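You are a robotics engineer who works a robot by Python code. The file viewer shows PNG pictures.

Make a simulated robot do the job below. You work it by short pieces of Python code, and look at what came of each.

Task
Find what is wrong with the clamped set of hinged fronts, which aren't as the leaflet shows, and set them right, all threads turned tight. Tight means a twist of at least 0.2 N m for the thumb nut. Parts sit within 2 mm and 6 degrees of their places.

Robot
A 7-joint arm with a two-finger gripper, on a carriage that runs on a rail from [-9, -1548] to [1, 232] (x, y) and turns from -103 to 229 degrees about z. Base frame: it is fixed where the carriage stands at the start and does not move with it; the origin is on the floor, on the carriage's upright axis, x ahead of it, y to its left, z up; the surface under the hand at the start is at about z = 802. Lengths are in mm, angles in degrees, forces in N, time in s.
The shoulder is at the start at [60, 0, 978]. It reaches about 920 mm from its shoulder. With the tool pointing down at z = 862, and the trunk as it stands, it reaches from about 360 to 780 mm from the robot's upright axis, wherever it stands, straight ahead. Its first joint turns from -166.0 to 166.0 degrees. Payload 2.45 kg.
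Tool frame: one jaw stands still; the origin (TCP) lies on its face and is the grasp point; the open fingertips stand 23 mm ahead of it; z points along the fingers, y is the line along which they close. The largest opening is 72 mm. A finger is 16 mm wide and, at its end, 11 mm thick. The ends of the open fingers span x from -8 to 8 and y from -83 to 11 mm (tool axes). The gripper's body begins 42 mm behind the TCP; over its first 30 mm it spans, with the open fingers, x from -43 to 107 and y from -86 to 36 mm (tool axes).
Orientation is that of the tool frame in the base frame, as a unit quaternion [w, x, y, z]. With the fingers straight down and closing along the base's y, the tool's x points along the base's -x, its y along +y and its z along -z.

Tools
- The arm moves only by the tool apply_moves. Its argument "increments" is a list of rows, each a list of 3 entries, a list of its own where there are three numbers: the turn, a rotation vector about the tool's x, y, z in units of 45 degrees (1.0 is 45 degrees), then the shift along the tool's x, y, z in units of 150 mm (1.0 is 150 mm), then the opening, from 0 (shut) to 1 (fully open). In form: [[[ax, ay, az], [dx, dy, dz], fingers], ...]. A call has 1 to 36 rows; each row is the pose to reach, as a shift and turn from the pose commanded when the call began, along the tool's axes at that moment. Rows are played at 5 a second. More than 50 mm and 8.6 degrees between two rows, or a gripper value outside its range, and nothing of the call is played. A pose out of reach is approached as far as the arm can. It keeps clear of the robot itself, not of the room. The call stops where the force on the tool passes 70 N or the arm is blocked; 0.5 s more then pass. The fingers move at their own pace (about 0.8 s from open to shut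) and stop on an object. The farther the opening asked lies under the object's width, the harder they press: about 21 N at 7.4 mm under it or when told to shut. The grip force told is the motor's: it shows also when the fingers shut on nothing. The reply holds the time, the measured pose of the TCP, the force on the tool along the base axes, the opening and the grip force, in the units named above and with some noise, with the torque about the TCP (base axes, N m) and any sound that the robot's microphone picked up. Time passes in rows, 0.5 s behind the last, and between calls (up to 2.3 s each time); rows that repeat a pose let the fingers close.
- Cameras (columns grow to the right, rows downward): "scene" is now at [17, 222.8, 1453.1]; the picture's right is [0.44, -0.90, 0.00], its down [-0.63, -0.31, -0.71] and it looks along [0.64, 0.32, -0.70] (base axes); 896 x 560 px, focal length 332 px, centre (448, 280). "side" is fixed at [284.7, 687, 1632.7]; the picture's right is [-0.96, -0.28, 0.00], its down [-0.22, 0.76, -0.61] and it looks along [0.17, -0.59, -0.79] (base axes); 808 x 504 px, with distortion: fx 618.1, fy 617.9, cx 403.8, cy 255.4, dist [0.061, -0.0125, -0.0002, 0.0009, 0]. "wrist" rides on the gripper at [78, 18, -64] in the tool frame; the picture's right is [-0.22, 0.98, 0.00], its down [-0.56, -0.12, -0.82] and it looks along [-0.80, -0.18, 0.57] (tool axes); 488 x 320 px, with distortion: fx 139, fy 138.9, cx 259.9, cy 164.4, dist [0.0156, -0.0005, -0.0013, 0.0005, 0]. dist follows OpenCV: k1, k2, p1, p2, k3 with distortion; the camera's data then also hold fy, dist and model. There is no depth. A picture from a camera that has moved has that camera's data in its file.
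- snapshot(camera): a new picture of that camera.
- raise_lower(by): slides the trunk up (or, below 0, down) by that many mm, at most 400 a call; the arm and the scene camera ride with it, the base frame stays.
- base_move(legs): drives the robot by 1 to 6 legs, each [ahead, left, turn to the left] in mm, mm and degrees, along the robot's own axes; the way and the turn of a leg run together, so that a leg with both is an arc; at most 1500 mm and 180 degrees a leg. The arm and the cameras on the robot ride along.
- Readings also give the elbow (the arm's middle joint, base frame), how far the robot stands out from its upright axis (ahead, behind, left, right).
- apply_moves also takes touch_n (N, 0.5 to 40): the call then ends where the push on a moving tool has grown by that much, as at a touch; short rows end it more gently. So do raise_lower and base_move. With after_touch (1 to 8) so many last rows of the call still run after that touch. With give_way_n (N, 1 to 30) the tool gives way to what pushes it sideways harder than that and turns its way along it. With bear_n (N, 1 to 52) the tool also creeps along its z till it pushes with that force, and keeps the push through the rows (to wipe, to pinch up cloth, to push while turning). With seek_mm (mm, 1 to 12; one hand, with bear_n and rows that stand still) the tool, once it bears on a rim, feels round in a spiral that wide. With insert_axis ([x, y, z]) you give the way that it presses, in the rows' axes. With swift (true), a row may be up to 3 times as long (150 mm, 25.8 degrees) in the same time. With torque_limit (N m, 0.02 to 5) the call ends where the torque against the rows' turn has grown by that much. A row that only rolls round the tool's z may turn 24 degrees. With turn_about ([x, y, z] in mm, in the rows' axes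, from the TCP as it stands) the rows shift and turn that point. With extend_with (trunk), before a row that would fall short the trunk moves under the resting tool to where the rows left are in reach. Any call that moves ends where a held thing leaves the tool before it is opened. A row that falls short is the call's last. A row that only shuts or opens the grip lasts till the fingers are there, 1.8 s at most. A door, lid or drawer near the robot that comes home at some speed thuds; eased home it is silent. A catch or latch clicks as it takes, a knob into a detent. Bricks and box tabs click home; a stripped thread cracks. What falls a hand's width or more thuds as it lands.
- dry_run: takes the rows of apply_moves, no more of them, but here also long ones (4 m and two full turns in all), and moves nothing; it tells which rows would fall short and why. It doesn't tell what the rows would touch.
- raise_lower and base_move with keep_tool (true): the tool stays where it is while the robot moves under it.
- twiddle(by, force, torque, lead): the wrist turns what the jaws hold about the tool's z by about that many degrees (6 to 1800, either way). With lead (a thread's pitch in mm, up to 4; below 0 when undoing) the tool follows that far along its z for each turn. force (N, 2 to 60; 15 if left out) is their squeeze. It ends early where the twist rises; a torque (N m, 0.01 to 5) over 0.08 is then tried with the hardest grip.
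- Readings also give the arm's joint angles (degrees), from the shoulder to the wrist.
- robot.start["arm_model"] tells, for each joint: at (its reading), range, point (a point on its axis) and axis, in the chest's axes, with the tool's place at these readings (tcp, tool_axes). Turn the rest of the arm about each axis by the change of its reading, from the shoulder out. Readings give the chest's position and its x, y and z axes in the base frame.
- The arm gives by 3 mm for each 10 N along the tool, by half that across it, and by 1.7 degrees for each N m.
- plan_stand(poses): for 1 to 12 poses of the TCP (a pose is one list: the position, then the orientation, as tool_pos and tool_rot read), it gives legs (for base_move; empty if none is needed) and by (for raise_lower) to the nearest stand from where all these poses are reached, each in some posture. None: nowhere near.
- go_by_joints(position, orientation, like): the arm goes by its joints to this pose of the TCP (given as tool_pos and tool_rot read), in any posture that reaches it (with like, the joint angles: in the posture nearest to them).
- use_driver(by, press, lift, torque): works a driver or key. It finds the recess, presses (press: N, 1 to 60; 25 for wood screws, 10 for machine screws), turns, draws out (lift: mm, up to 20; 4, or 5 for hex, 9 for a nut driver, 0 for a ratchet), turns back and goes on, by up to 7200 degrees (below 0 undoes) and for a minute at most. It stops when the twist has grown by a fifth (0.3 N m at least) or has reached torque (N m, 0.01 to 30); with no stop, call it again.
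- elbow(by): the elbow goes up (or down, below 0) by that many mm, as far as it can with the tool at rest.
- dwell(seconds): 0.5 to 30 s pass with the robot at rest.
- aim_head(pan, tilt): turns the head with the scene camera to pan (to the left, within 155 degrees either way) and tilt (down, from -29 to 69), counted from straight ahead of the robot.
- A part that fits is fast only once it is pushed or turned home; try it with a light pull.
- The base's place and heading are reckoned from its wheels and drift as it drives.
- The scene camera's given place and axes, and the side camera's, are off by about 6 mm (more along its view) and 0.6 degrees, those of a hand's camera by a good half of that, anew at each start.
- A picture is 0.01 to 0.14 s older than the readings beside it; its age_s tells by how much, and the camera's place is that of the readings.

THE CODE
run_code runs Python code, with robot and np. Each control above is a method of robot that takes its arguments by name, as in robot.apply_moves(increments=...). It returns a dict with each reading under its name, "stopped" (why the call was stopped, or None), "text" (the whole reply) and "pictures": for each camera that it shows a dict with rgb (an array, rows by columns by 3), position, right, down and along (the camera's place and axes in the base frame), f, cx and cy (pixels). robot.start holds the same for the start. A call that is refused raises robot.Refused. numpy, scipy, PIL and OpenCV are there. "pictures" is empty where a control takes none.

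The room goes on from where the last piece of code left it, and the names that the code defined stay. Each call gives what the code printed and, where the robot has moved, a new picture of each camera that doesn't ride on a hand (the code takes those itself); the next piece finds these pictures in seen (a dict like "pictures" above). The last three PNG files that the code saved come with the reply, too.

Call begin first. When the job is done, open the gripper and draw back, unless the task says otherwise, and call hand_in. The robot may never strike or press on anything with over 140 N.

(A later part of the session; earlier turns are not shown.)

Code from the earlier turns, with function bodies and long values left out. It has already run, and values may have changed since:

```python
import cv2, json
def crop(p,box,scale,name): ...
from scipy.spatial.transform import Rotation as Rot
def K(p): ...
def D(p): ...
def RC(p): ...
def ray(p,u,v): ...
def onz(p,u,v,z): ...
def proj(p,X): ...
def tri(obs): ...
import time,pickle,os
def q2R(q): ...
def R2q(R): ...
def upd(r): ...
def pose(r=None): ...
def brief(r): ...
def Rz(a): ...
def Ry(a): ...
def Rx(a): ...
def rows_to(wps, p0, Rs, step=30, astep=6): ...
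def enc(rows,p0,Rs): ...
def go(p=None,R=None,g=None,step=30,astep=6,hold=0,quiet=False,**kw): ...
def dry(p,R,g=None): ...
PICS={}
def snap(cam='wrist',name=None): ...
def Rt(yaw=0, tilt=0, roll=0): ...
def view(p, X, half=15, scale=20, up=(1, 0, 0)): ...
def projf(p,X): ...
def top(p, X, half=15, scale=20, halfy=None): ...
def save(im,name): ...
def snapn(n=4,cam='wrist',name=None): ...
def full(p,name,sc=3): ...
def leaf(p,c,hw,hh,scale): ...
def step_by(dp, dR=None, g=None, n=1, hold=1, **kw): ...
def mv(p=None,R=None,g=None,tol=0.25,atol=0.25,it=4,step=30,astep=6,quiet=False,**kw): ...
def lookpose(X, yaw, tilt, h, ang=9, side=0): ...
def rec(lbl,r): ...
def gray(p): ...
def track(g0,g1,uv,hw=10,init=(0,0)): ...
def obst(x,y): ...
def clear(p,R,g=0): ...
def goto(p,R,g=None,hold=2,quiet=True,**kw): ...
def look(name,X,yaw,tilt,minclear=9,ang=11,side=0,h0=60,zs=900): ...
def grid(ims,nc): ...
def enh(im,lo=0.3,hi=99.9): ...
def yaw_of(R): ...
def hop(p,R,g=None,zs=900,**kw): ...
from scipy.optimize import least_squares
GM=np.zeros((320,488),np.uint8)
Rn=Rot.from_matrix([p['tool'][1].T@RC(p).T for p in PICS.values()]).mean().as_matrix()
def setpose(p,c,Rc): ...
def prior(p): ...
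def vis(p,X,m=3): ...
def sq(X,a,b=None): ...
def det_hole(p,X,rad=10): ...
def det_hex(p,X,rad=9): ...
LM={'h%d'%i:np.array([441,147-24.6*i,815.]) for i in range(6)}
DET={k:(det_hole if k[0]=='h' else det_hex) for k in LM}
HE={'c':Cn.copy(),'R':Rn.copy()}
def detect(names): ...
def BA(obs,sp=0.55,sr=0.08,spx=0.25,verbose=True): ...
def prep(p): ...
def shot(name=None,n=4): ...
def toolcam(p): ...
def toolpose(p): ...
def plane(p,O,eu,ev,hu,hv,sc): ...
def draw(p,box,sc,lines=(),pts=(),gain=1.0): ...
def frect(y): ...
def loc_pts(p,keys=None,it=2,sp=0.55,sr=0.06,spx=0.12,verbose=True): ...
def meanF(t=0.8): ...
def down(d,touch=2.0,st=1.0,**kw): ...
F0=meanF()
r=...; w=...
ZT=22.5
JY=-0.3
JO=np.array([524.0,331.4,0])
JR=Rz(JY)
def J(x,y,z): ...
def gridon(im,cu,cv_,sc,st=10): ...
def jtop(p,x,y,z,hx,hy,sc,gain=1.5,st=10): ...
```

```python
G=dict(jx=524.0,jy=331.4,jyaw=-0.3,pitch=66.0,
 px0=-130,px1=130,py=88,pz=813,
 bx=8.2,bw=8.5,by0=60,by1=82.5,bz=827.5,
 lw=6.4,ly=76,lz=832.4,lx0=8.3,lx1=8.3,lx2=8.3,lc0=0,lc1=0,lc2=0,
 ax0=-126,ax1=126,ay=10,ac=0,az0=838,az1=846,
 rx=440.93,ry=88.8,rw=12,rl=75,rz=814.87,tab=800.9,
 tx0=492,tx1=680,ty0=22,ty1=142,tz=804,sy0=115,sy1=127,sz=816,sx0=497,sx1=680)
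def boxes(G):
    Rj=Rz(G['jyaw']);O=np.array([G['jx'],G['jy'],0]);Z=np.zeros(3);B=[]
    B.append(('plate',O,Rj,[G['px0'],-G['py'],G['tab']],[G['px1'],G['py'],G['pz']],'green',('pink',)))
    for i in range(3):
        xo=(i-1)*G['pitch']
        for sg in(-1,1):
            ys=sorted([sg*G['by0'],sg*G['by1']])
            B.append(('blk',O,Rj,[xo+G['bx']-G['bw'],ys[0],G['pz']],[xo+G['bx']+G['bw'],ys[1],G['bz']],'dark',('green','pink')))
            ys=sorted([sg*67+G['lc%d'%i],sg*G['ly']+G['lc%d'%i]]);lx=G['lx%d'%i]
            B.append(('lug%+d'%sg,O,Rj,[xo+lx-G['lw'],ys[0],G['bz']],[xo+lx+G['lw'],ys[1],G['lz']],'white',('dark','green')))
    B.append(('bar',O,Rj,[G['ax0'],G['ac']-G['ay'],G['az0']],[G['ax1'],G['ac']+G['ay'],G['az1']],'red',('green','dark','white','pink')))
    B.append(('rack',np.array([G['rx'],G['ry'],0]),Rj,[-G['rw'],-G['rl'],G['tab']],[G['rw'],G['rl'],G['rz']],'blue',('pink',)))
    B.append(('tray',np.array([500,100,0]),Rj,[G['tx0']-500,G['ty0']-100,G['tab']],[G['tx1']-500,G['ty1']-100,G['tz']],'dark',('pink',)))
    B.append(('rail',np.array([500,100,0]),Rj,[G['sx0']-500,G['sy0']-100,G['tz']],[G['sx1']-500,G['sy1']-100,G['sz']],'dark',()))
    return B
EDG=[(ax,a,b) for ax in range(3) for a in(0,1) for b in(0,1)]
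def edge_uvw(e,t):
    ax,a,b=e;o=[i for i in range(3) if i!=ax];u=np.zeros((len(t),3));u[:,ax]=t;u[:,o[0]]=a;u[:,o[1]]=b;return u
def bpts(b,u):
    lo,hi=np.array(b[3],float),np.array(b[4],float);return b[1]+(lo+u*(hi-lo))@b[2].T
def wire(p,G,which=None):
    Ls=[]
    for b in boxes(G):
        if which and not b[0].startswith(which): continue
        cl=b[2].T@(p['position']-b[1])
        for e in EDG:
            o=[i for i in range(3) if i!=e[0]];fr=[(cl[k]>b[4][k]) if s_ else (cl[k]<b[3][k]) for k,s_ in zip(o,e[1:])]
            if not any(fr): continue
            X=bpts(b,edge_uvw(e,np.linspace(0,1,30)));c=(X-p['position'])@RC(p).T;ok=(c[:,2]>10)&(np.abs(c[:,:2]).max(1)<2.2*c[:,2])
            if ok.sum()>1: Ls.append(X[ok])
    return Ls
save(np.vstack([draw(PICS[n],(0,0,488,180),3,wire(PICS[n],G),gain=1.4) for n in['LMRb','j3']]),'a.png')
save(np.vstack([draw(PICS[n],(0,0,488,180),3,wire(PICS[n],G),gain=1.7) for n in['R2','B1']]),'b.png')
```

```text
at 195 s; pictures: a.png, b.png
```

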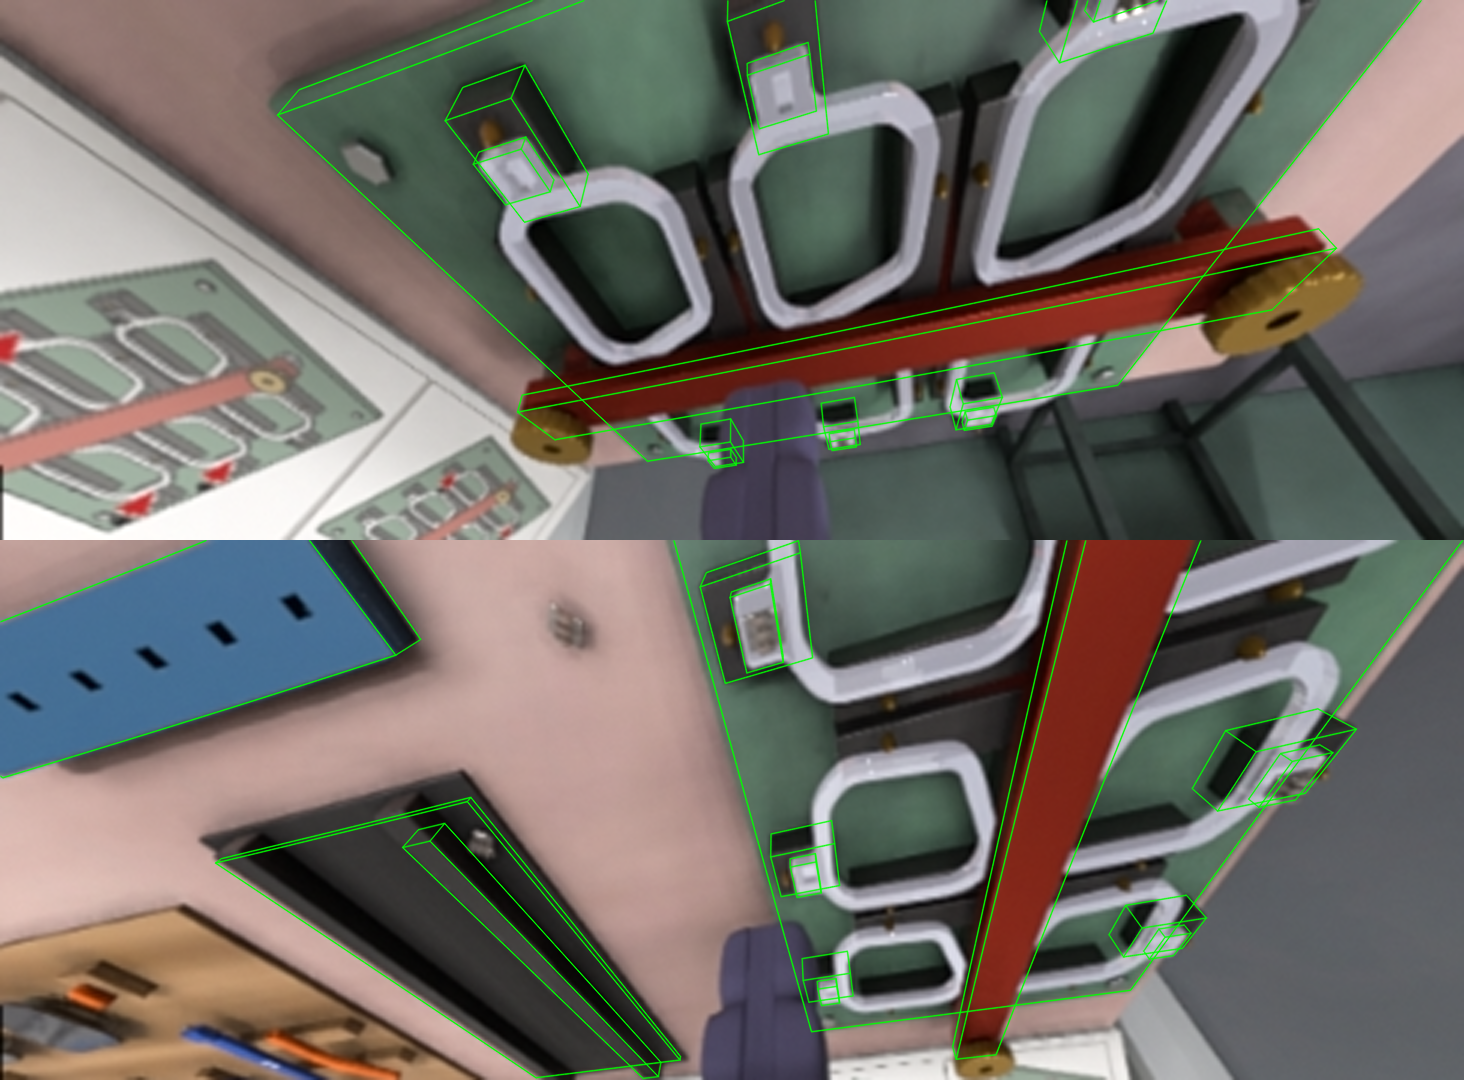

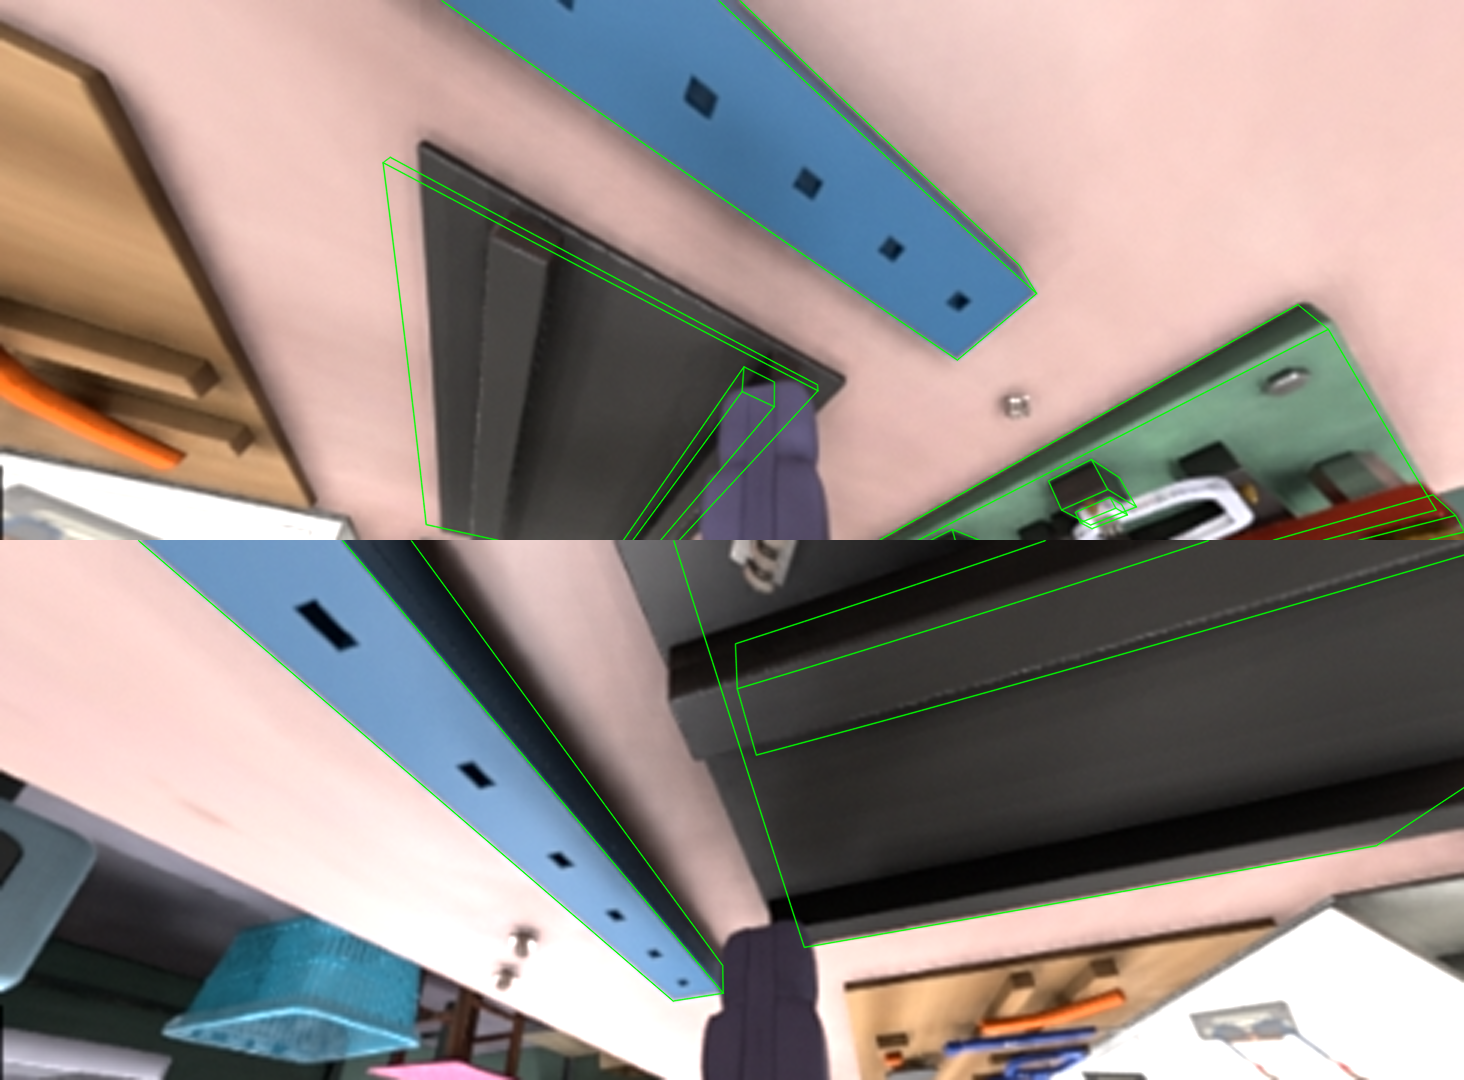

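```python
G.update(tx0=484,ty0=28,ty1=146,sx0=487,az0=832,az1=842,pz=811.5,by0=62,bw=8.2)
def cls(c,name):
    R_,G_,B_=c[...,0],c[...,1],c[...,2];mx=c.max(-1);mn=c.min(-1)
    if name=='green': return (G_>R_*1.12+1)&(G_>B_*1.03)&(G_>22)
    if name=='pink': return (R_>G_*1.1)&(R_<G_*1.7)&(R_>B_*1.1)&(G_<B_*1.25)&(R_>60)
    if name=='dark': return (mx<68)&(mx-mn<9)
    if name=='white': return (B_>=R_*0.98)&(B_<R_*1.2)&(mn>85)
    if name=='red': return (R_>G_*2.0)&(R_>30)&(G_<B_*2.2)
    if name=='blue': return (B_>R_*1.3)&(B_>G_*1.1)&(B_>22)
def edges(p,G,rng=4.0,which=None,mmstep=1.2):
    out=[];img=p['rgb'].astype(np.float32);gm=cv2.dilate(p.get('GM',GM),np.ones((7,7),np.uint8));ts=np.arange(-rng-2.5,rng+2.51,0.25)
    for bi,b in enumerate(boxes(G)):
        if not b[6] or (which and not b[0].startswith(which)): continue
        cl=b[2].T@(p['position']-b[1]);size=np.array(b[4])-np.array(b[3]);cen=bpts(b,np.array([[.5,.5,.5]]))
        for e in EDG:
            o=[i for i in range(3) if i!=e[0]];fr=[(cl[k]>b[4][k]) if s_ else (cl[k]<b[3][k]) for k,s_ in zip(o,e[1:])]
            if fr[0]==fr[1]: continue
            L=size[e[0]];mg=2.0
            if b[0].startswith('lug'):
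                if e[0]==2: continue
                if e[0]==0 and e[1]==(1 if b[0]=='lug-1' else 0): continue
                mg=2.2
            if L<2*mg+1: continue
            st=mmstep if L<30 else 4.0
            t=np.linspace(mg/L,1-mg/L,max(2,int((L-2*mg)/st)));u=edge_uvw(e,t);X=bpts(b,u)
            c=(X-p['position'])@RC(p).T;ok=(c[:,2]>15)&(np.abs(c[:,:2]).max(1)<2.0*c[:,2])&(c[:,2]<(230 if L>30 else 170))
            if not ok.any(): continue
            u,X=u[ok],X[ok];uv=projf(p,X);tg=projf(p,X+b[2][:,e[0]]*0.1)-uv;tg/=np.linalg.norm(tg,axis=1,keepdims=True);nm=np.stack([-tg[:,1],tg[:,0]],1)
            ui=u.copy();ui[:,o]=0.5*0.02+ui[:,o]*0.98;inn=projf(p,bpts(b,ui))-uv;nm*=-np.sign((nm*inn).sum(1))[:,None]
            S=uv[:,None,:]+ts[None,:,None]*nm[:,None,:]
            ok=(S[...,0].min(1)>3)&(S[...,0].max(1)<486)&(S[...,1].min(1)>1)&(S[...,1].max(1)<318)
            if not ok.any(): continue
            u,uv,nm,S=u[ok],uv[ok],nm[ok],S[ok].astype(np.float32)
            P=cv2.remap(img,S[...,0],S[...,1],cv2.INTER_CUBIC);M=gm[uv[:,1].round().astype(int),uv[:,0].round().astype(int)]
            k=7;ins=cls(P,b[5]);outs=np.any([cls(P,n_) for n_ in b[6]],0)
            for j in range(len(u)):
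                if M[j]: continue
                idx=np.arange(10,len(ts)-10);good=ins[j,idx-k]&outs[j,idx+k]
                if not good.any(): continue
                gr=np.linalg.norm(P[j,idx+2]-P[j,idx-2],axis=1)*good;i=idx[np.argmax(gr*np.exp(-0.5*(ts[idx]/(1.5*rng))**2))]
                a_,b_=P[j,i-k],P[j,i+k];dv=b_-a_
                if np.linalg.norm(dv)<22: continue
                pr_=(P[j,i-k:i+k+1]-a_)@dv/(dv@dv);cr=np.where((pr_[:-1]<0.5)&(pr_[1:]>=0.5))[0]
                if len(cr)!=1: continue
                tt=ts[i-k+cr[0]]+0.25*(0.5-pr_[cr[0]])/(pr_[cr[0]+1]-pr_[cr[0]])
                out.append((bi,*u[j],*(uv[j]+tt*nm[j]),*nm[j]))
    return np.array(out).reshape(-1,8)
def boxarr(G):
    B=boxes(G);return np.array([b[1] for b in B]),np.array([b[2] for b in B]),np.array([b[3] for b in B],float),np.array([b[4] for b in B],float)
def eres(p,E,BAr):
    if not len(E): return np.zeros(0)
    bi=E[:,0].astype(int);O,Rj,lo,hi=BAr;X=O[bi]+np.einsum('nij,nj->ni',Rj[bi],lo[bi]+E[:,1:4]*(hi[bi]-lo[bi]))
    return ((projf(p,X)-E[:,4:6])*E[:,6:8]).sum(1)
def BA2(names,free,rng,iters=5,se=0.5):
    global x_last
    Es={n:edges(PICS[n],G,rng) for n in names};ob=detect(names);ob=[o for o in ob if o[1][0]=='h'];Ho={n:[o for o in ob if o[0]==n] for n in names}
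    pr={n:prior(PICS[n]) for n in names};G0=dict(G);nf=len(free)+6
    gv=np.array([G[k] for k in free]+[HE['c'][0],HE['c'][1],*(Rot.from_matrix(Rn.T@HE['R']).as_rotvec()*57.3),24.0],float);g0=gv.copy()
    dv={}
    for n in names:
        pt,Rm=toolpose(PICS[n]);dv[n]=np.concatenate([pt-pr[n][0],Rot.from_matrix(Rm@pr[n][1].T).as_rotvec()*57.3])
    def unpack(gv):
        g=dict(G);g.update(zip(free,gv));hc=np.array([gv[-6],gv[-5],HE['c'][2]]);hR=Rn@Rot.from_rotvec(gv[-4:-1]/57.3).as_matrix()
        hl={'h%d'%i:np.array([g['rx'],g['ry'],g['rz']])+Rz(g['jyaw'])@[0,(2.5-i)*gv[-1],0] for i in range(6)}
        return boxarr(g),hc,hR,hl
    def res(n,U,d):
        BAr,hc,hR,hl=U;q={k:PICS[n][k] for k in('f','fy','cx','cy','dist')};Rm=Rot.from_rotvec(d[3:]/57.3).as_matrix()@pr[n][1]
        setpose(q,pr[n][0]+d[:3]+Rm@hc,Rm@hR);o=[d[:3]/0.5,d[3:]/0.05,eres(q,Es[n],BAr)/se]
        if Ho[n]: o.append(((projf(q,[hl[t[1]] for t in Ho[n]])-[t[2] for t in Ho[n]])/0.1).ravel())
        return np.concatenate(o),q
    for it in range(iters):
        N=nf+6*len(names);A=np.zeros((N,N));b=np.zeros(N);U=unpack(gv);Us=[unpack(gv+1e-3*np.eye(nf)[i]) for i in range(nf)];allr=[]
        for vi,n in enumerate(names):
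            r0=res(n,U,dv[n])[0];Jm=np.stack([(res(n,u_,dv[n])[0]-r0)/1e-3 for u_ in Us]+[(res(n,U,dv[n]+1e-3*np.eye(6)[i])[0]-r0)/1e-3 for i in range(6)],1)
            sc_=max(0.7,rng/2**it*0.8);wt=1/(1+(r0/sc_)**2);wt[:6]=1;ix=np.r_[0:nf,nf+6*vi:nf+6*vi+6]
            A[np.ix_(ix,ix)]+=Jm.T@(Jm*wt[:,None]);b[ix]+=Jm.T@(r0*wt);allr.append(r0[6:6+len(Es[n])]*se)
        A[:nf,:nf]+=np.eye(nf)/9;b[:nf]+=(gv-g0)/9
        dx=-np.linalg.solve(A,b);gv=gv+dx[:nf]
        for vi,n in enumerate(names): dv[n]=dv[n]+dx[nf+6*vi:nf+6*vi+6]
    U=unpack(gv);G.update({k:float(v) for k,v in zip(free,gv)});HE['c']=U[1];HE['R']=U[2];LM.update(U[3])
    for n in names:
        q=res(n,U,dv[n])[1];setpose(PICS[n],q['position'],RC(q).T)
    sdv=np.sqrt(np.diag(np.linalg.inv(A)));allr=np.concatenate(allr)
    print('n',len(allr),'mad px',np.median(np.abs(allr)).round(3),'HE',gv[-6:],sdv[-6:],'dev',np.std(list(dv.values()),0))
    print({k:(round(G[k],2),round(float(sdv[i]),2)) for i,k in enumerate(free)})
    return Es
names=[n for n in PICS if not n.startswith('leaf')]
free=[k for k in G if k not in('jx','sy0','sy1','sz','sx0','sx1')]
t0=time.time()
Es=BA2(names,free,5);print(time.time()-t0)
Es=BA2(names,free,3);Es=BA2(names,free,2);print(time.time()-t0)
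```

```text
n 10440 mad px 0.16 HE [77.658 21.824 -0.556 -0.316  0.28  24.008] [0.126 0.123 0.101 0.028 0.041 0.026] dev [0.473 0.408 0.456 0.041 0.037 0.048]
{'jy': (331.31, 0.1), 'jyaw': (-0.38, 0.03), 'pitch': (65.98, 0.05), 'px0': (-130.81, 0.12), 'px1': (130.84, 0.16), 'py': (89.38, 0.06), 'pz': (813.22, 0.1), 'bx': (8.41, 0.1), 'bw': (8.71, 0.02), 'by0': (63.88, 0.05), 'by1': (82.74, 0.06), 'bz': (826.98, 0.1), 'lw': (6.09, 0.03), 'ly': (75.55, 0.06), 'lz': (832.27, 0.11), 'lx0': (8.47, 0.11), 'lx1': (8.44, 0.11), 'lx2': (8.4, 0.12), 'lc0': (-0.06, 0.04), 'lc1': (-0.03, 0.03), 'lc2': (-0.0, 0.04), 'ax0': (-125.46, 0.16), 'ax1': (125.12, 0.2), 'ay': (10.03, 0.05), 'ac': (-0.08, 0.04), 'az0': (832.35, 0.11), 'az1': (843.74, 0.11), 'rx': (440.87, 0.11), 'ry': (88.82, 0.11), 'rw': (11.88, 0.02), 'rl': (74.81, 0.06), 'rz': (814.87, 0.1), 'tab': (801.44, 0.11), 'tx0': (483.23, 0.11), 'tx1': (681.66, 0.27), 'ty0': (28.83, 0.17), 'ty1': (147.95, 0.1), 'tz': (805.11, 0.14)}
5.985979318618774
n 10172 mad px 0.145 HE [77.658 21.844 -0.557 -0.319  0.277 24.01 ] [0.126 0.123 0.101 0.029 0.041 0.026] dev [0.474 0.413 0.458 0.034 0.03  0.044]
{'jy': (331.32, 0.1), 'jyaw': (-0.39, 0.03), 'pitch': (65.98, 0.05), 'px0': (-130.86, 0.12), 'px1': (130.94, 0.16), 'py': (89.38, 0.06), 'pz': (813.2, 0.1), 'bx': (8.39, 0.1), 'bw': (8.73, 0.02), 'by0': (63.92, 0.05), 'by1': (82.72, 0.06), 'bz': (826.95, 0.1), 'lw': (6.09, 0.03), 'ly': (75.54, 0.06), 'lz': (832.25, 0.11), 'lx0': (8.47, 0.11), 'lx1': (8.44, 0.11), 'lx2': (8.46, 0.11), 'lc0': (-0.08, 0.04), 'lc1': (-0.03, 0.03), 'lc2': (-0.0, 0.04), 'ax0': (-125.49, 0.16), 'ax1': (125.13, 0.18), 'ay': (9.89, 0.05), 'ac': (-0.05, 0.04), 'az0': (832.29, 0.11), 'az1': (843.94, 0.11), 'rx': (440.86, 0.11), 'ry': (88.82, 0.11), 'rw': (11.88, 0.02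), 'rl': (74.82, 0.06), 'rz': (814.86, 0.1), 'tab': (801.46, 0.11), 'tx0': (483.2, 0.11), 'tx1': (681.92, 0.27), 'ty0': (28.79, 0.17), 'ty1': (148.03, 0.1), 'tz': (804.94, 0.14)}
n 9957 mad px 0.135 HE [77.653 21.862 -0.555 -0.323  0.277 24.002] [0.127 0.123 0.102 0.029 0.041 0.026] dev [0.47  0.422 0.463 0.03  0.027 0.043]
{'jy': (331.32, 0.1), 'jyaw': (-0.39, 0.03), 'pitch': (65.99, 0.05), 'px0': (-130.87, 0.12), 'px1': (130.94, 0.16), 'py': (89.38, 0.06), 'pz': (813.21, 0.1), 'bx': (8.38, 0.1), 'bw': (8.72, 0.02), 'by0': (63.92, 0.05), 'by1': (82.72, 0.06), 'bz': (826.94, 0.1), 'lw': (6.1, 0.03), 'ly': (75.54, 0.06), 'lz': (832.23, 0.11), 'lx0': (8.48, 0.11), 'lx1': (8.44, 0.11), 'lx2': (8.48, 0.11), 'lc0': (-0.06, 0.04), 'lc1': (-0.02, 0.03), 'lc2': (0.01, 0.04), 'ax0': (-125.62, 0.15), 'ax1': (125.11, 0.18), 'ay': (9.89, 0.05), 'ac': (-0.04, 0.04), 'az0': (832.3, 0.11), 'az1': (843.96, 0.11), 'rx': (440.85, 0.11), 'ry': (88.85, 0.11), 'rw': (11.87, 0.02), 'rl': (74.8, 0.06), 'rz': (814.88, 0.1), 'tab': (801.47, 0.11), 'tx0': (483.18, 0.11), 'tx1': (682.19, 0.27), 'ty0': (28.75, 0.17), 'ty1': (148.1, 0.1), 'tz': (804.72, 0.13)}
16.96528148651123
at 195 s; pictures: none, as the robot has not moved
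```

```python
CAMt=HE['c'].copy();JR=Rz(G['jyaw']);JO=np.array([G['jx'],G['jy'],0])
def marks(im,sc,st=1):
    im=np.ascontiguousarray(np.clip(im,0,255).astype(np.uint8));h,w_=im.shape[:2]
    for t in range(-20,21,st):
        L=10 if t%5==0 else 4
        u=int(round(w_/2-0.5+t*sc));v=int(round(h/2-0.5+t*sc))
        cv2.line(im,(u,0),(u,L),(255,255,0),1);cv2.line(im,(0,v),(L,v),(255,255,0),1)
    cv2.drawMarker(im,(w_//2,h//2),(255,0,0),cv2.MARKER_CROSS,14,1);return im
def jt(n,i,sg,z,half=8,sc=22,y=70): return marks(enh(plane(PICS[n],J(8.46+66*(i-1),sg*y,z),-JR[:,1],-JR[:,0],half,half,sc),25,99.9),sc)
z=832.6
save(grid([jt('LMRa',1,-1,z),jt('LMRb',1,-1,z),jt('LFRa',2,-1,z),jt('LFRb',2,-1,z),jt('LNLa',0,1,z),jt('LNLb',0,1,z),jt('LFLa',2,1,z),jt('LFLb',2,1,z),jt('j2',0,1,z),jt('j1',2,1,z),jt('j3',1,-1,z),jt('h1a',1,-1,z)],4),'a.png')
z=834
def jt2(n,i,sg,z,half=8,sc=22,y=70): return marks(enh(plane(PICS[n],J(8.46+66*(i-1),sg*y,z),-JR[:,1],-JR[:,0],half,half,sc),8,99.9),sc)
save(grid([jt2('LNRa',0,-1,z),jt2('LNRb',0,-1,z),jt2('j3',0,-1,z),jt2('T0',0,-1,z),jt2('LMLa',1,1,z),jt2('LMLb',1,1,z),jt2('j1',1,1,z),jt2('j2',1,1,z)],4),'b.png')
```

```text
at 195 s; pictures: a.png, b.png
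```

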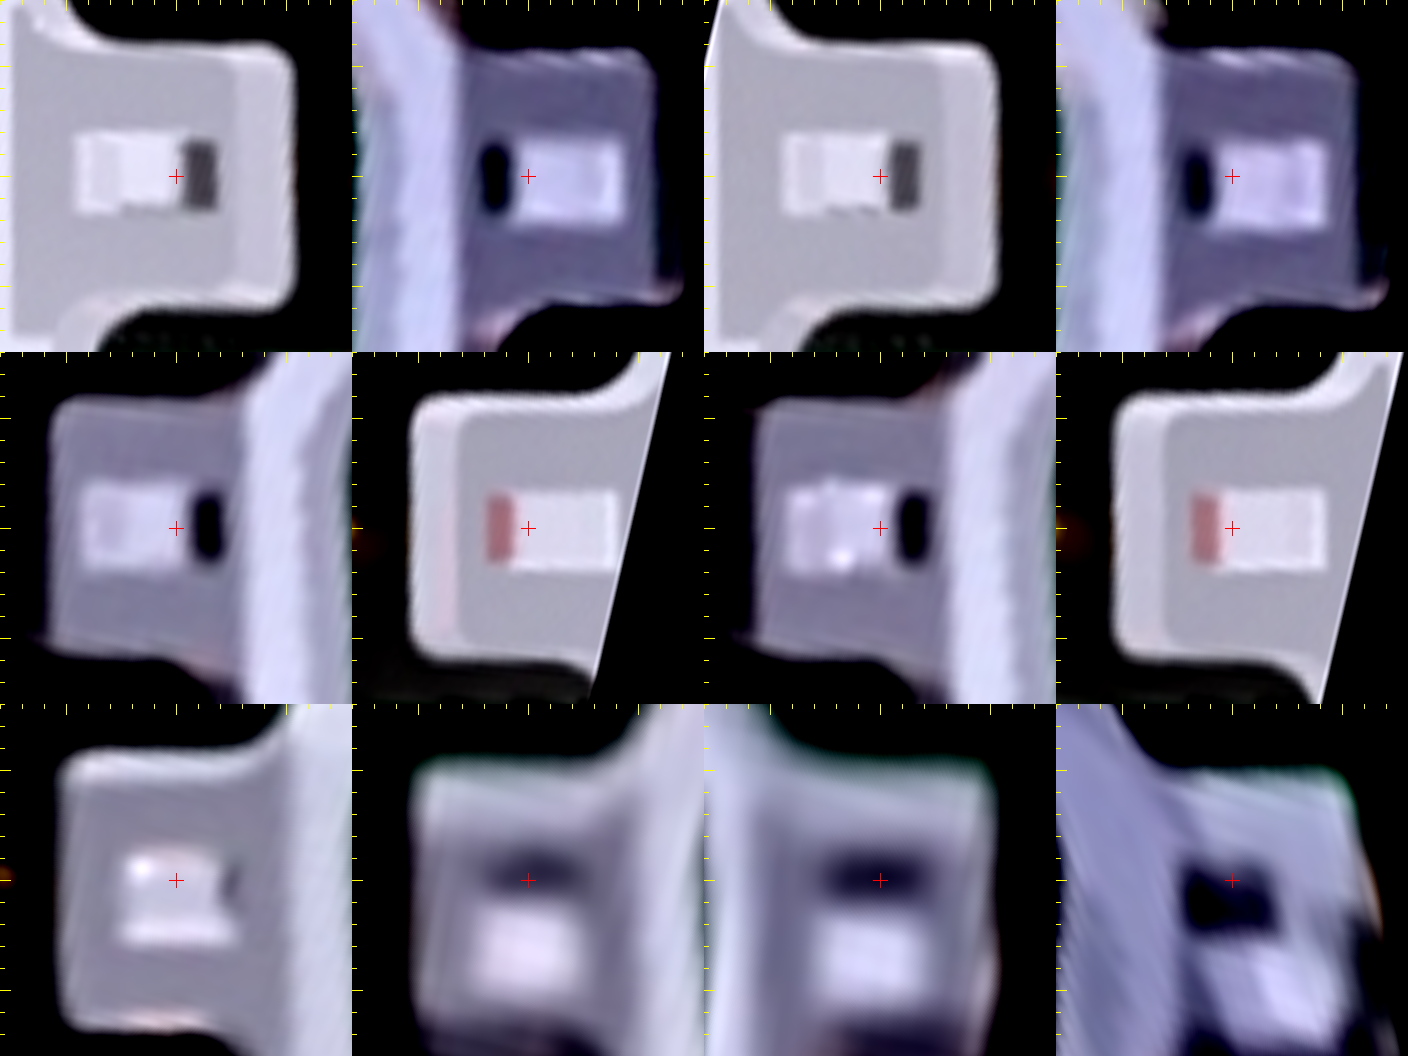

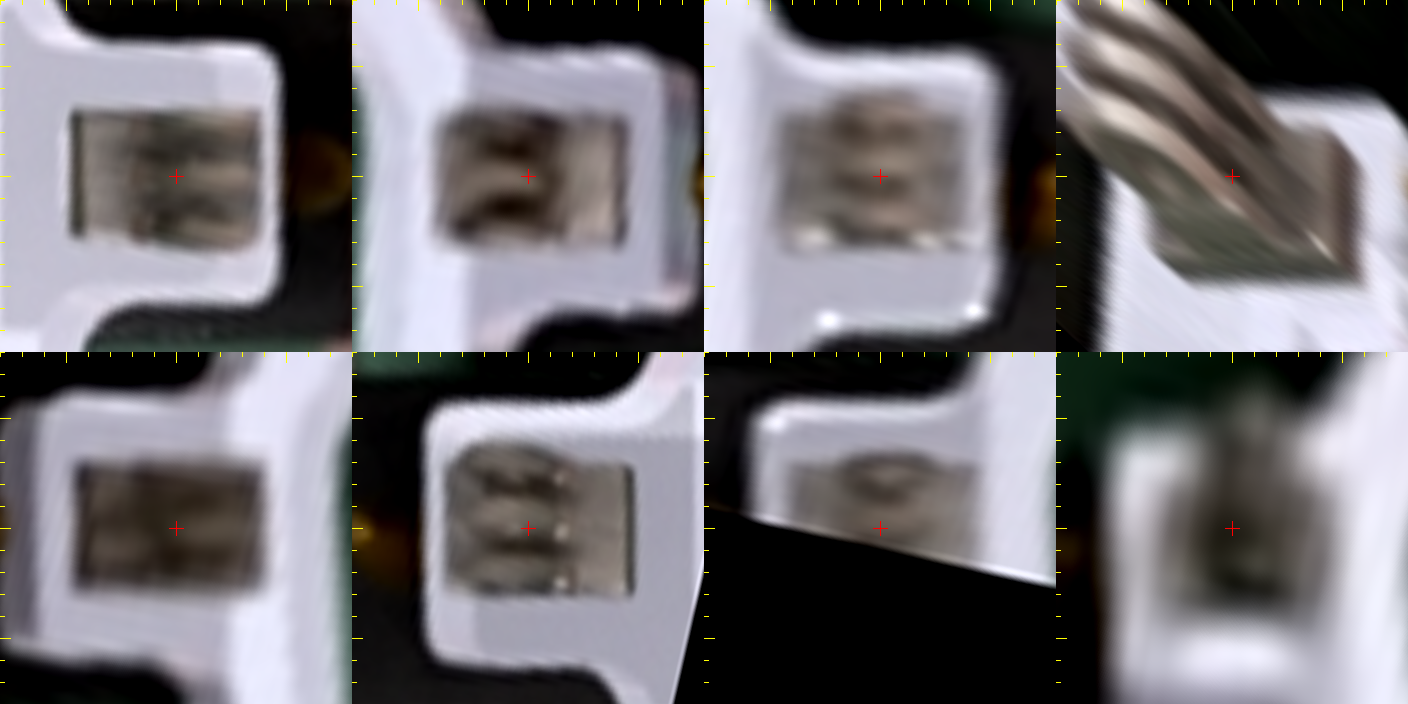

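```python
HM=dict(L=8.0,W=6.0,t=1.4,kr=2.2,kz=3.2,kt=1.2,pl=4.0,pw=3.0,ph=3.6)
# hinge frame: origin at the middle of the plate's underside, x along the bore, y along the plate's length, z up
def hparts(M=HM):
    def bx(a,b,z0,z1): return np.array([[i*a/2,j*b/2,z] for z in(z0,z1) for i,j in((-1,-1),(1,-1),(1,1),(-1,1))])
    P=[bx(M['W'],M['L'],0,M['t']),bx(M['pw'],M['pl'],-M['ph'],0)]
    an=np.linspace(0,np.pi,9);prof=[[M['kr'],M['t']]]+[[M['kr']*np.cos(a),M['kz']+M['kr']*np.sin(a)] for a in an]+[[-M['kr'],M['t']]]
    for c in(-1,0,1):
        xc=c*(M['W']-M['kt'])/2;P.append(np.array([[xc+s_*M['kt']/2,y,z] for s_ in(-1,1) for y,z in prof]))
    return P
def hlines(O,Rh,M=HM,peg=True):
    P=hparts(M);Ls=[P[0][[0,1,2,3,0]],P[0][[4,5,6,7,4]],P[2][:11],P[4][11:]]
    if peg: Ls+=[P[1][[0,1,2,3,0]]]
    return [np.array(O)+L@Rh.T for L in Ls]
def vcam(p,X,half,sc,up=(0,0,1)):
    X=np.array(X,float);o=np.array(p['position']);d=X-o;dist=np.linalg.norm(d);d/=dist
    rt=np.cross(d,np.array(up,float));rt/=np.linalg.norm(rt);dn=np.cross(d,rt);n=int(2*half*sc)
    return dict(position=o,right=rt,down=dn,along=d,f=dist*sc,cx=(n-1)/2,cy=(n-1)/2,rgb=plane(p,X,rt,dn,half,half,sc))
def hshow(p,O,Rh,half=8,sc=22,up=(0,0,1),lines=True,lo=0.3,cen=None):
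    q=vcam(p,np.array(O)+Rh@[0,0,1.] if cen is None else cen,half,sc,up);q['rgb']=enh(q['rgb'],lo);n=q['rgb'].shape[0]
    return draw(q,(0,0,n,n),1,hlines(O,Rh) if lines else [])
def seat(i,sg): return J(8.46+66*(i-1),sg*69.85,832.6)
ims=[hshow(PICS[n],seat(0,-1),JR,lines=l) for l in(False,True) for n in['T0','A0','LNRa','A4']]
ims+=[hshow(PICS[n],seat(1,1),JR,lines=l) for l in(False,True) for n in['j3','LMLb','j2','LNLb']]
save(grid(ims,4),'a.png')
# heights of the loose hinges' plates: flatten at trial heights
print(tri([(PICS['T0'],806/3,83/3),(PICS['A2'],778/3,57/3),(PICS['A3'],775/3,42/3),(PICS['A5'],783/3,90/3)]))
print(tri([(PICS['C2'],896/3,117/3),(PICS['A3'],978/3,487/3),(PICS['tr1'],566/3,204/3)]))
print(tri([(PICS['C2'],752/3,274/3),(PICS['A3'],958/3,526/3),(PICS['tr1'],318/3,35/3)]))
print(tri([(PICS['h1a'],442/3,215/3),(PICS['A2'],989/3,337/3),(PICS['B2'],1247-976,13),(PICS['B6'],1234-976,381-320)]))
```

```text
(array([459.136, 207.383, 805.659]), [0.3, 0.67, 0.25, 0.4])
(array([391.166,  61.097, 805.354]), [0.45, 0.28, 0.63])
(array([363.298,  39.47 , 804.959]), [0.48, 0.25, 0.23])
(array([505.022, 139.181, 809.737]), [0.22, 0.33, 0.67, 0.34])
at 195 s; pictures: a.png
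```

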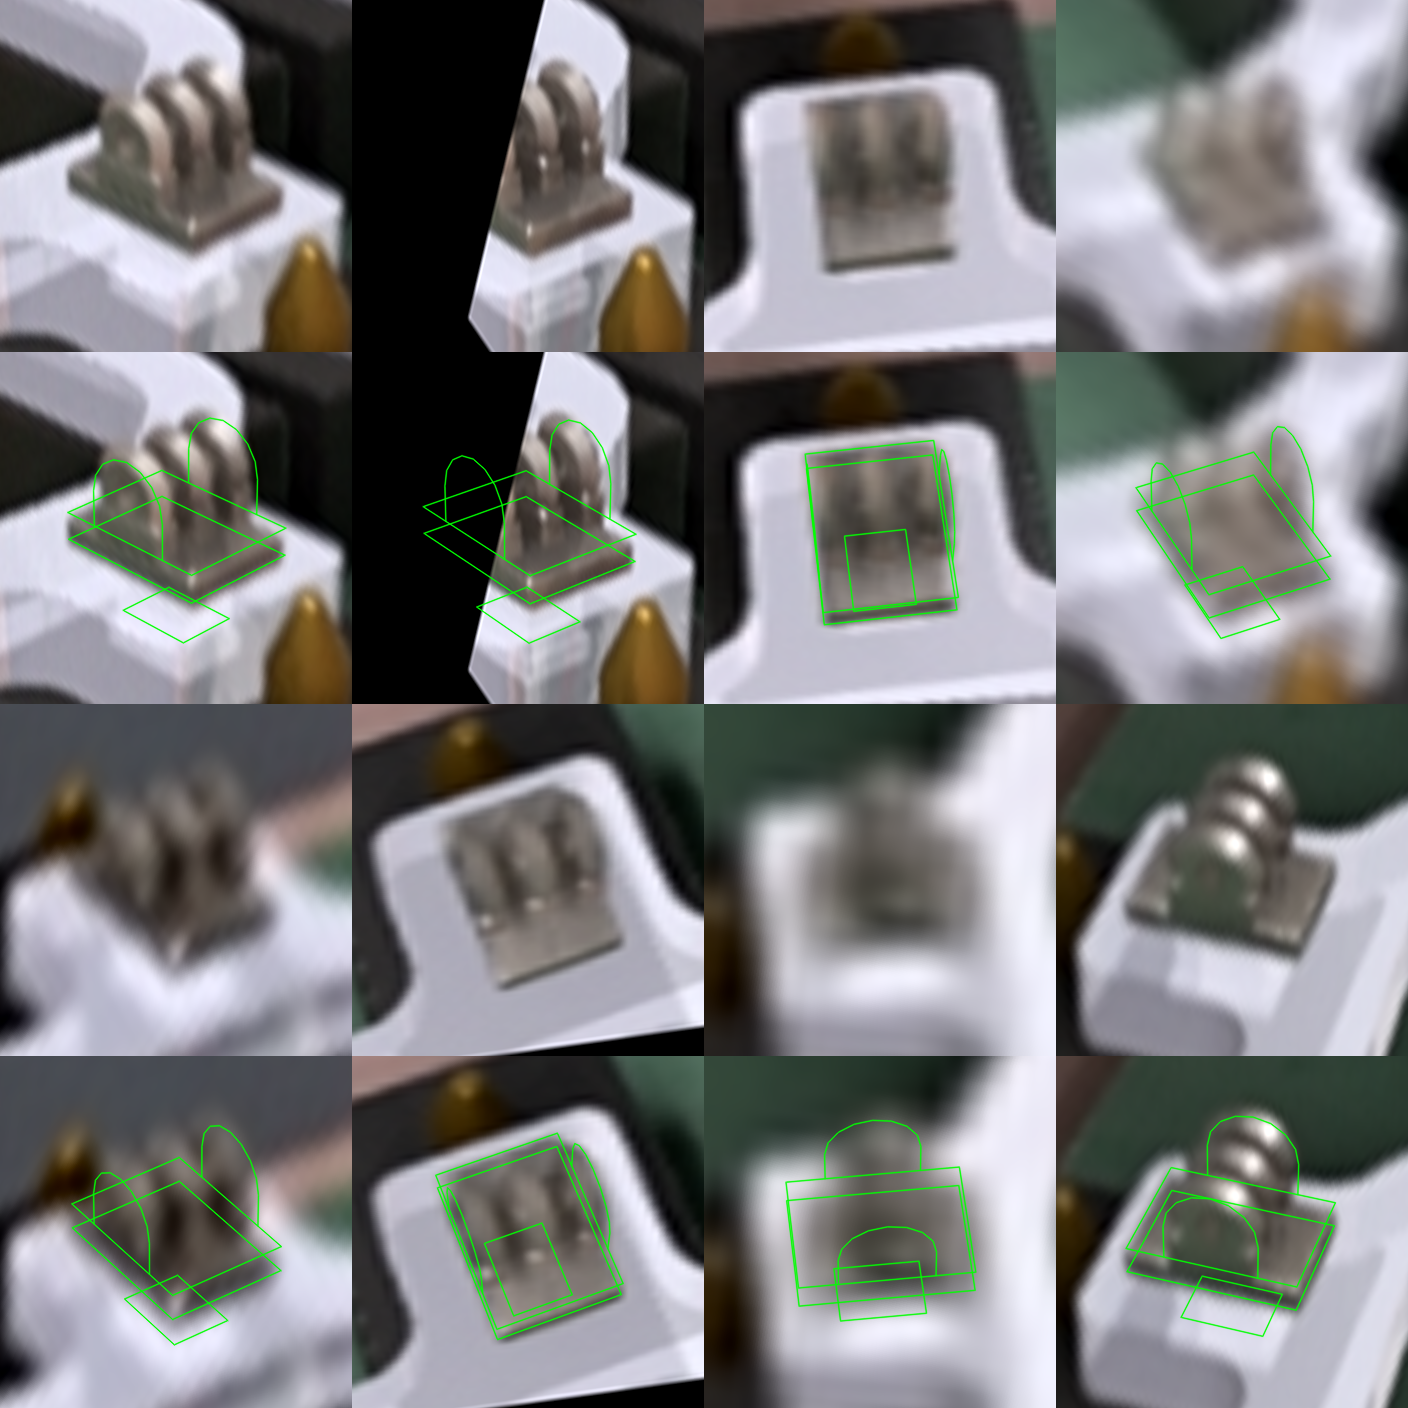

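```python
HM.update(t=1.2,kr=2.1,kz=3.2,ph=3.0)
def sil(p,O,Rh,box,M=HM,ss=8,blur=0.65,peg=True):
    u0,v0,u1,v1=box;im=np.zeros(((v1-v0)*ss,(u1-u0)*ss),np.uint8)
    for i,P in enumerate(hparts(M)):
        if i==1 and not peg: continue
        uv=((projf(p,np.array(O)+P@Rh.T)-[u0,v0]+0.5)*ss-0.5)
        h=cv2.convexHull(uv.astype(np.float32)).reshape(-1,2);cv2.fillConvexPoly(im,(h*16).round().astype(np.int32),255,cv2.LINE_AA,4)
    im=cv2.GaussianBlur(im.astype(np.float32)/255,(0,0),blur*ss);return cv2.resize(im,(u1-u0,v1-v0),interpolation=cv2.INTER_AREA)
def hbox(p,O,m=7):
    uv=projf(p,np.array(O)+np.array([[i,j,k] for i in(-m,m) for j in(-m,m) for k in(-3,6)]))
    return (max(int(uv[:,0].min()),2),max(int(uv[:,1].min()),0),min(int(uv[:,0].max())+2,488),min(int(uv[:,1].max())+2,320))
def feat(p,box,mode):
    c=p['rgb'][box[1]:box[3],box[0]:box[2]].astype(float)
    if mode=='red': return (c[...,0]-c[...,1])/(c.sum(2)+30)
    if mode=='lum': return np.log(np.clip(c.mean(2),25,75))
    if mode=='blue': return (c[...,2]-c[...,0])/(c.sum(2)+30)
def hfit(ps,O,yaw,mode='red',freez=True,tilt=False):
    ps=[p for p in ps if vis(p,sq(O,5),0)];bx=[hbox(p,O,6.5) for p in ps];fs=[feat(p,b,mode) for p,b in zip(ps,bx)]
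    ms=[p.get('GM',GM)[b[1]:b[3],b[0]:b[2]]==0 for p,b in zip(ps,bx)]
    def pose_(x): return np.array(O)+[x[0],x[1],x[2]*freez],Rz(yaw+x[3]*10)@(Rx(x[4]*10)@Ry(x[5]*10) if tilt else np.eye(3))
    def f(x):
        out=[x*0.05]
        for p,b,F,m in zip(ps,bx,fs,ms):
            S=sil(p,*pose_(x),b);yy,xx=np.mgrid[:S.shape[0],:S.shape[1]];A=np.stack([S,S*0+1,xx*(1-S),yy*(1-S)],-1)[m]
            co=np.linalg.lstsq(A,F[m],rcond=None)[0];out.append((A@co-F[m])/F[m].std())
        return np.concatenate(out)
    def jac(x): return np.stack([(f(x+0.08*e)-f(x-0.08*e))/0.16 for e in np.eye(len(x))],1)
    sol=least_squares(f,np.zeros(6 if tilt else 4),jac,max_nfev=15);O2,R2=pose_(sol.x)
    print(len(ps),'views',O2,'yaw',round(yaw+sol.x[3]*10,1),'tilt',sol.x[4:]*10,'res',f(sol.x).std().round(2));return O2,yaw+sol.x[3]*10
HV={'A':['T0','T2','A1','A2','A3','A4','A5','j3','B0','B4','R3'],'B':['B0','B2','B3','B4','B5','B6','h1a','A2','R4'],'C':['C0','C1','C2','C3','tr0','tr1','R4','tt'],'D':['C0','C1','C2','tr0','tr1','R4','tt']}
HP={'A':([459.1,207.4,804],-45),'B':([505,139.2,808],49),'C':([391.2,61.1,804],43),'D':([363.3,39.5,804],38)}
for k in 'ABCD':
    HP[k]=hfit([PICS[n] for n in HV[k]],*HP[k],mode='lum' if k=='B' else 'red')
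    hfit([PICS[n] for n in HV[k]],*HP[k],mode='lum' if k=='B' else 'red',tilt=True)
sel={'A':['T0','A1','A2','B0'],'B':['B2','B3','B4','B5'],'C':['C1','C2','C3','tr1'],'D':['C0','C2','tr1','tt']}
save(grid([hshow(PICS[n],HP[k][0],Rz(HP[k][1])) for k in 'ABCD' for n in sel[k]],4),'a.png')
```

```text
8 views [458.788 207.151 805.268] yaw -39.3 tilt [] res 0.7
10 views [458.863 207.243 805.243] yaw -39.2 tilt [4.661 2.037] res 0.69
8 views [505.079 139.624 808.96 ] yaw 53.3 tilt [] res 0.64
8 views [505.163 139.637 808.93 ] yaw 53.3 tilt [-2.849 -2.085] res 0.63
8 views [390.759  60.859 804.96 ] yaw 43.1 tilt [] res 0.58
8 views [390.612  60.56  804.924] yaw 41.7 tilt [-5.764 10.059] res 0.56
5 views [362.836  41.005 805.881] yaw 27.9 tilt [] res 0.63
5 views [362.901  40.923 805.973] yaw 28.5 tilt [-7.731  0.674] res 0.63
at 195 s; pictures: a.png
```

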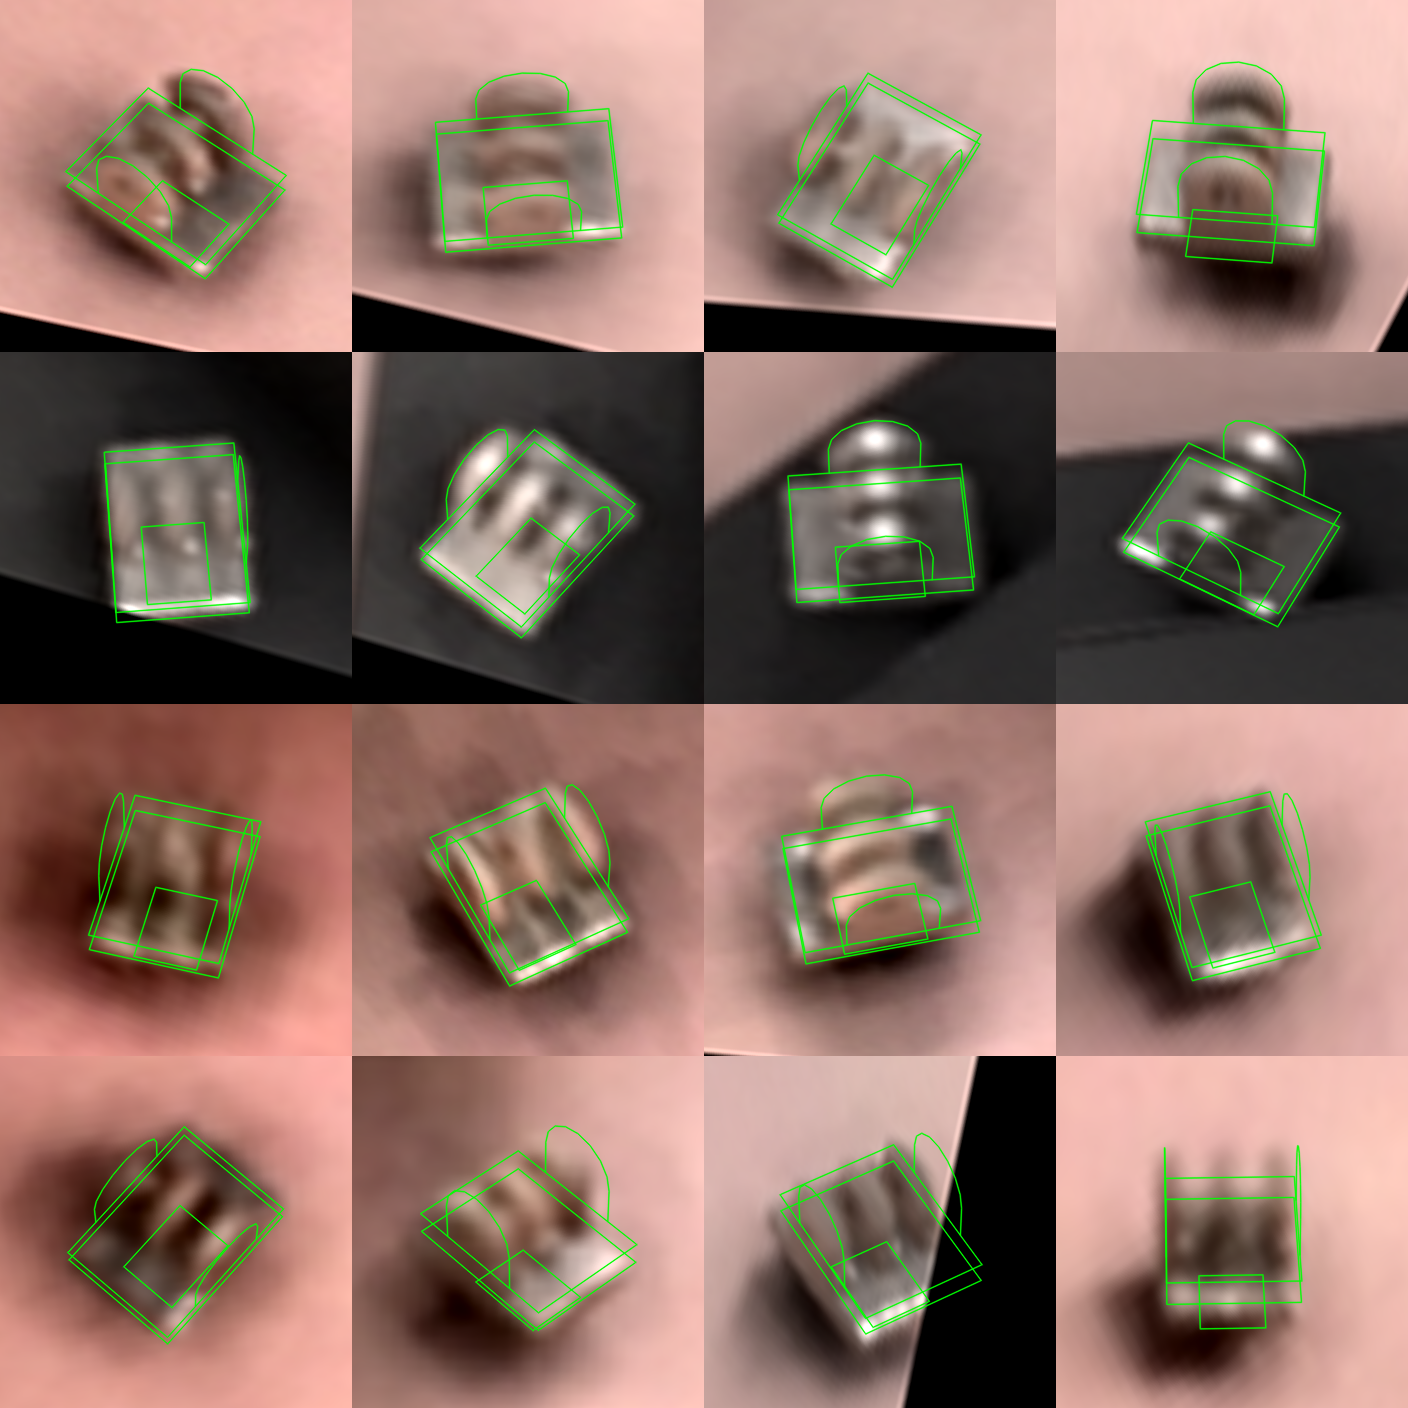

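```python
HM['ph']=4.0;TAB=801.1
def loc(p,verbose=True,which=None,se=0.5):
    pt,Rm=prior(p);d=np.zeros(6);BAr=boxarr(G)
    def put(d):
        R_=Rot.from_rotvec(d[3:]/57.3).as_matrix()@Rm;setpose(p,pt+d[:3]+R_@HE['c'],R_@HE['R'])
    for rng in(4,2):
        put(d);E=edges(p,G,rng,which);ob=[(k,det_hole(p,LM[k],5)) for k in LM if k[0]=='h'];ob=[o for o in ob if o[1] is not None]
        def f(d):
            put(d);o=[d[:3]/0.5,d[3:]/0.05,eres(p,E,BAr)/se]
            if ob: o.append(((projf(p,[LM[t[0]] for t in ob])-[t[1] for t in ob])/0.12).ravel())
            return np.concatenate(o)
        for it in range(5):
            r0=f(d);Jm=np.stack([(f(d+1e-3*e)-r0)/1e-3 for e in np.eye(6)],1);wt=1/(1+(r0/max(0.7,rng/2**it*0.8))**2);wt[:6]=1
            A=Jm.T@(Jm*wt[:,None]);d=d-np.linalg.solve(A,Jm.T@(r0*wt))
    put(d);p['sd']=np.sqrt(np.diag(np.linalg.inv(A)))[:3];p['nE']=len(E)
    if verbose: print('loc n',len(E),len(ob),'tool',toolpose(p)[0],'dev',d,'sd',p['sd'],'mad',np.median(np.abs(eres(p,E,BAr))).round(2) if len(E) else None)
    return p
SLOG=[]
def servo(pt,R,tol=(0.3,0.3,0.3),maxit=14,verbose=True,atol=0.6,ax=None,touch=None,off=None):
    # pt: wanted TCP place; tolerances in tool axes
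    for i in range(maxit):
        w=loc(shot(n=3),False);pm,Rm=toolpose(w);e=np.array(pt)-pm;et=R.T@e;dR=R@Rm.T;a=np.degrees(Rot.from_matrix(dR).magnitude())
        if verbose: print(' err(tool axes)',et.round(2),'ang',round(a,2),'sd',w['sd'].round(2))
        if (np.abs(et)<np.array(tol)).all() and a<atol: return w
        if i==maxit-1 or np.linalg.norm(e)>8: break
        r=step_by(e,dR if a>atol*0.7 else None,hold=2,**({'touch_n':touch} if touch else {}));SLOG.append((e,pm))
        if r['stopped']: brief(r);break
    print('servo not within tolerance');return loc(shot(n=3),False)
def pickpose(O,psi,clr=0.5,dz=0.4,dx=0):
    R=Rt(psi,0);return np.array(O)-R@np.array([dx,-3-clr,ZT+dz]),R
HP['A']=(np.array([458.85,207.2,805.05]),-41.0)
pA,RA=pickpose(HP['A'][0],49,clr=2.0)
hop(pA+[0,0,19],RA,g=14/72,zs=880)
w=servo(pA+[0,0,19],RA,tol=(.5,.5,.6))
def fingers(p):
    pt,Rm=toolpose(p);return [pt+np.array([[8,y,10],[8,y,ZT],[-8,y,ZT],[-8,y,10]])@Rm.T for y in(0,-p['gap'])]
hfit([w],*HP['A'],freez=False)
save(draw(w,(190,70,310,170),10,hlines(HP['A'][0],Rz(HP['A'][1]))+fingers(w),gain=1.5),'a.png');full(w,'b.png',2)
```

```text
 err(tool axes) [-2.95 -0.64  0.78] ang 0.37 sd [0.04 0.05 0.07]
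 err(tool axes) [ 0.64 -0.1  -0.64] ang 0.35 sd [0.05 0.06 0.07]
 err(tool axes) [-0.03  1.03 -0.47] ang 0.37 sd [0.05 0.05 0.07]
 err(tool axes) [-0.01  0.87  0.49] ang 0.34 sd [0.05 0.05 0.07]
 err(tool axes) [ 0.51 -0.06 -0.55] ang 0.37 sd [0.05 0.06 0.07]
 err(tool axes) [ 0.41 -0.01 -0.47] ang 0.38 sd [0.05 0.05 0.07]
0 views [458.85 207.2  805.05] yaw -41.0 tilt [] res 0.0
at 202 s; pictures: scene, side, a.png, b.png
```

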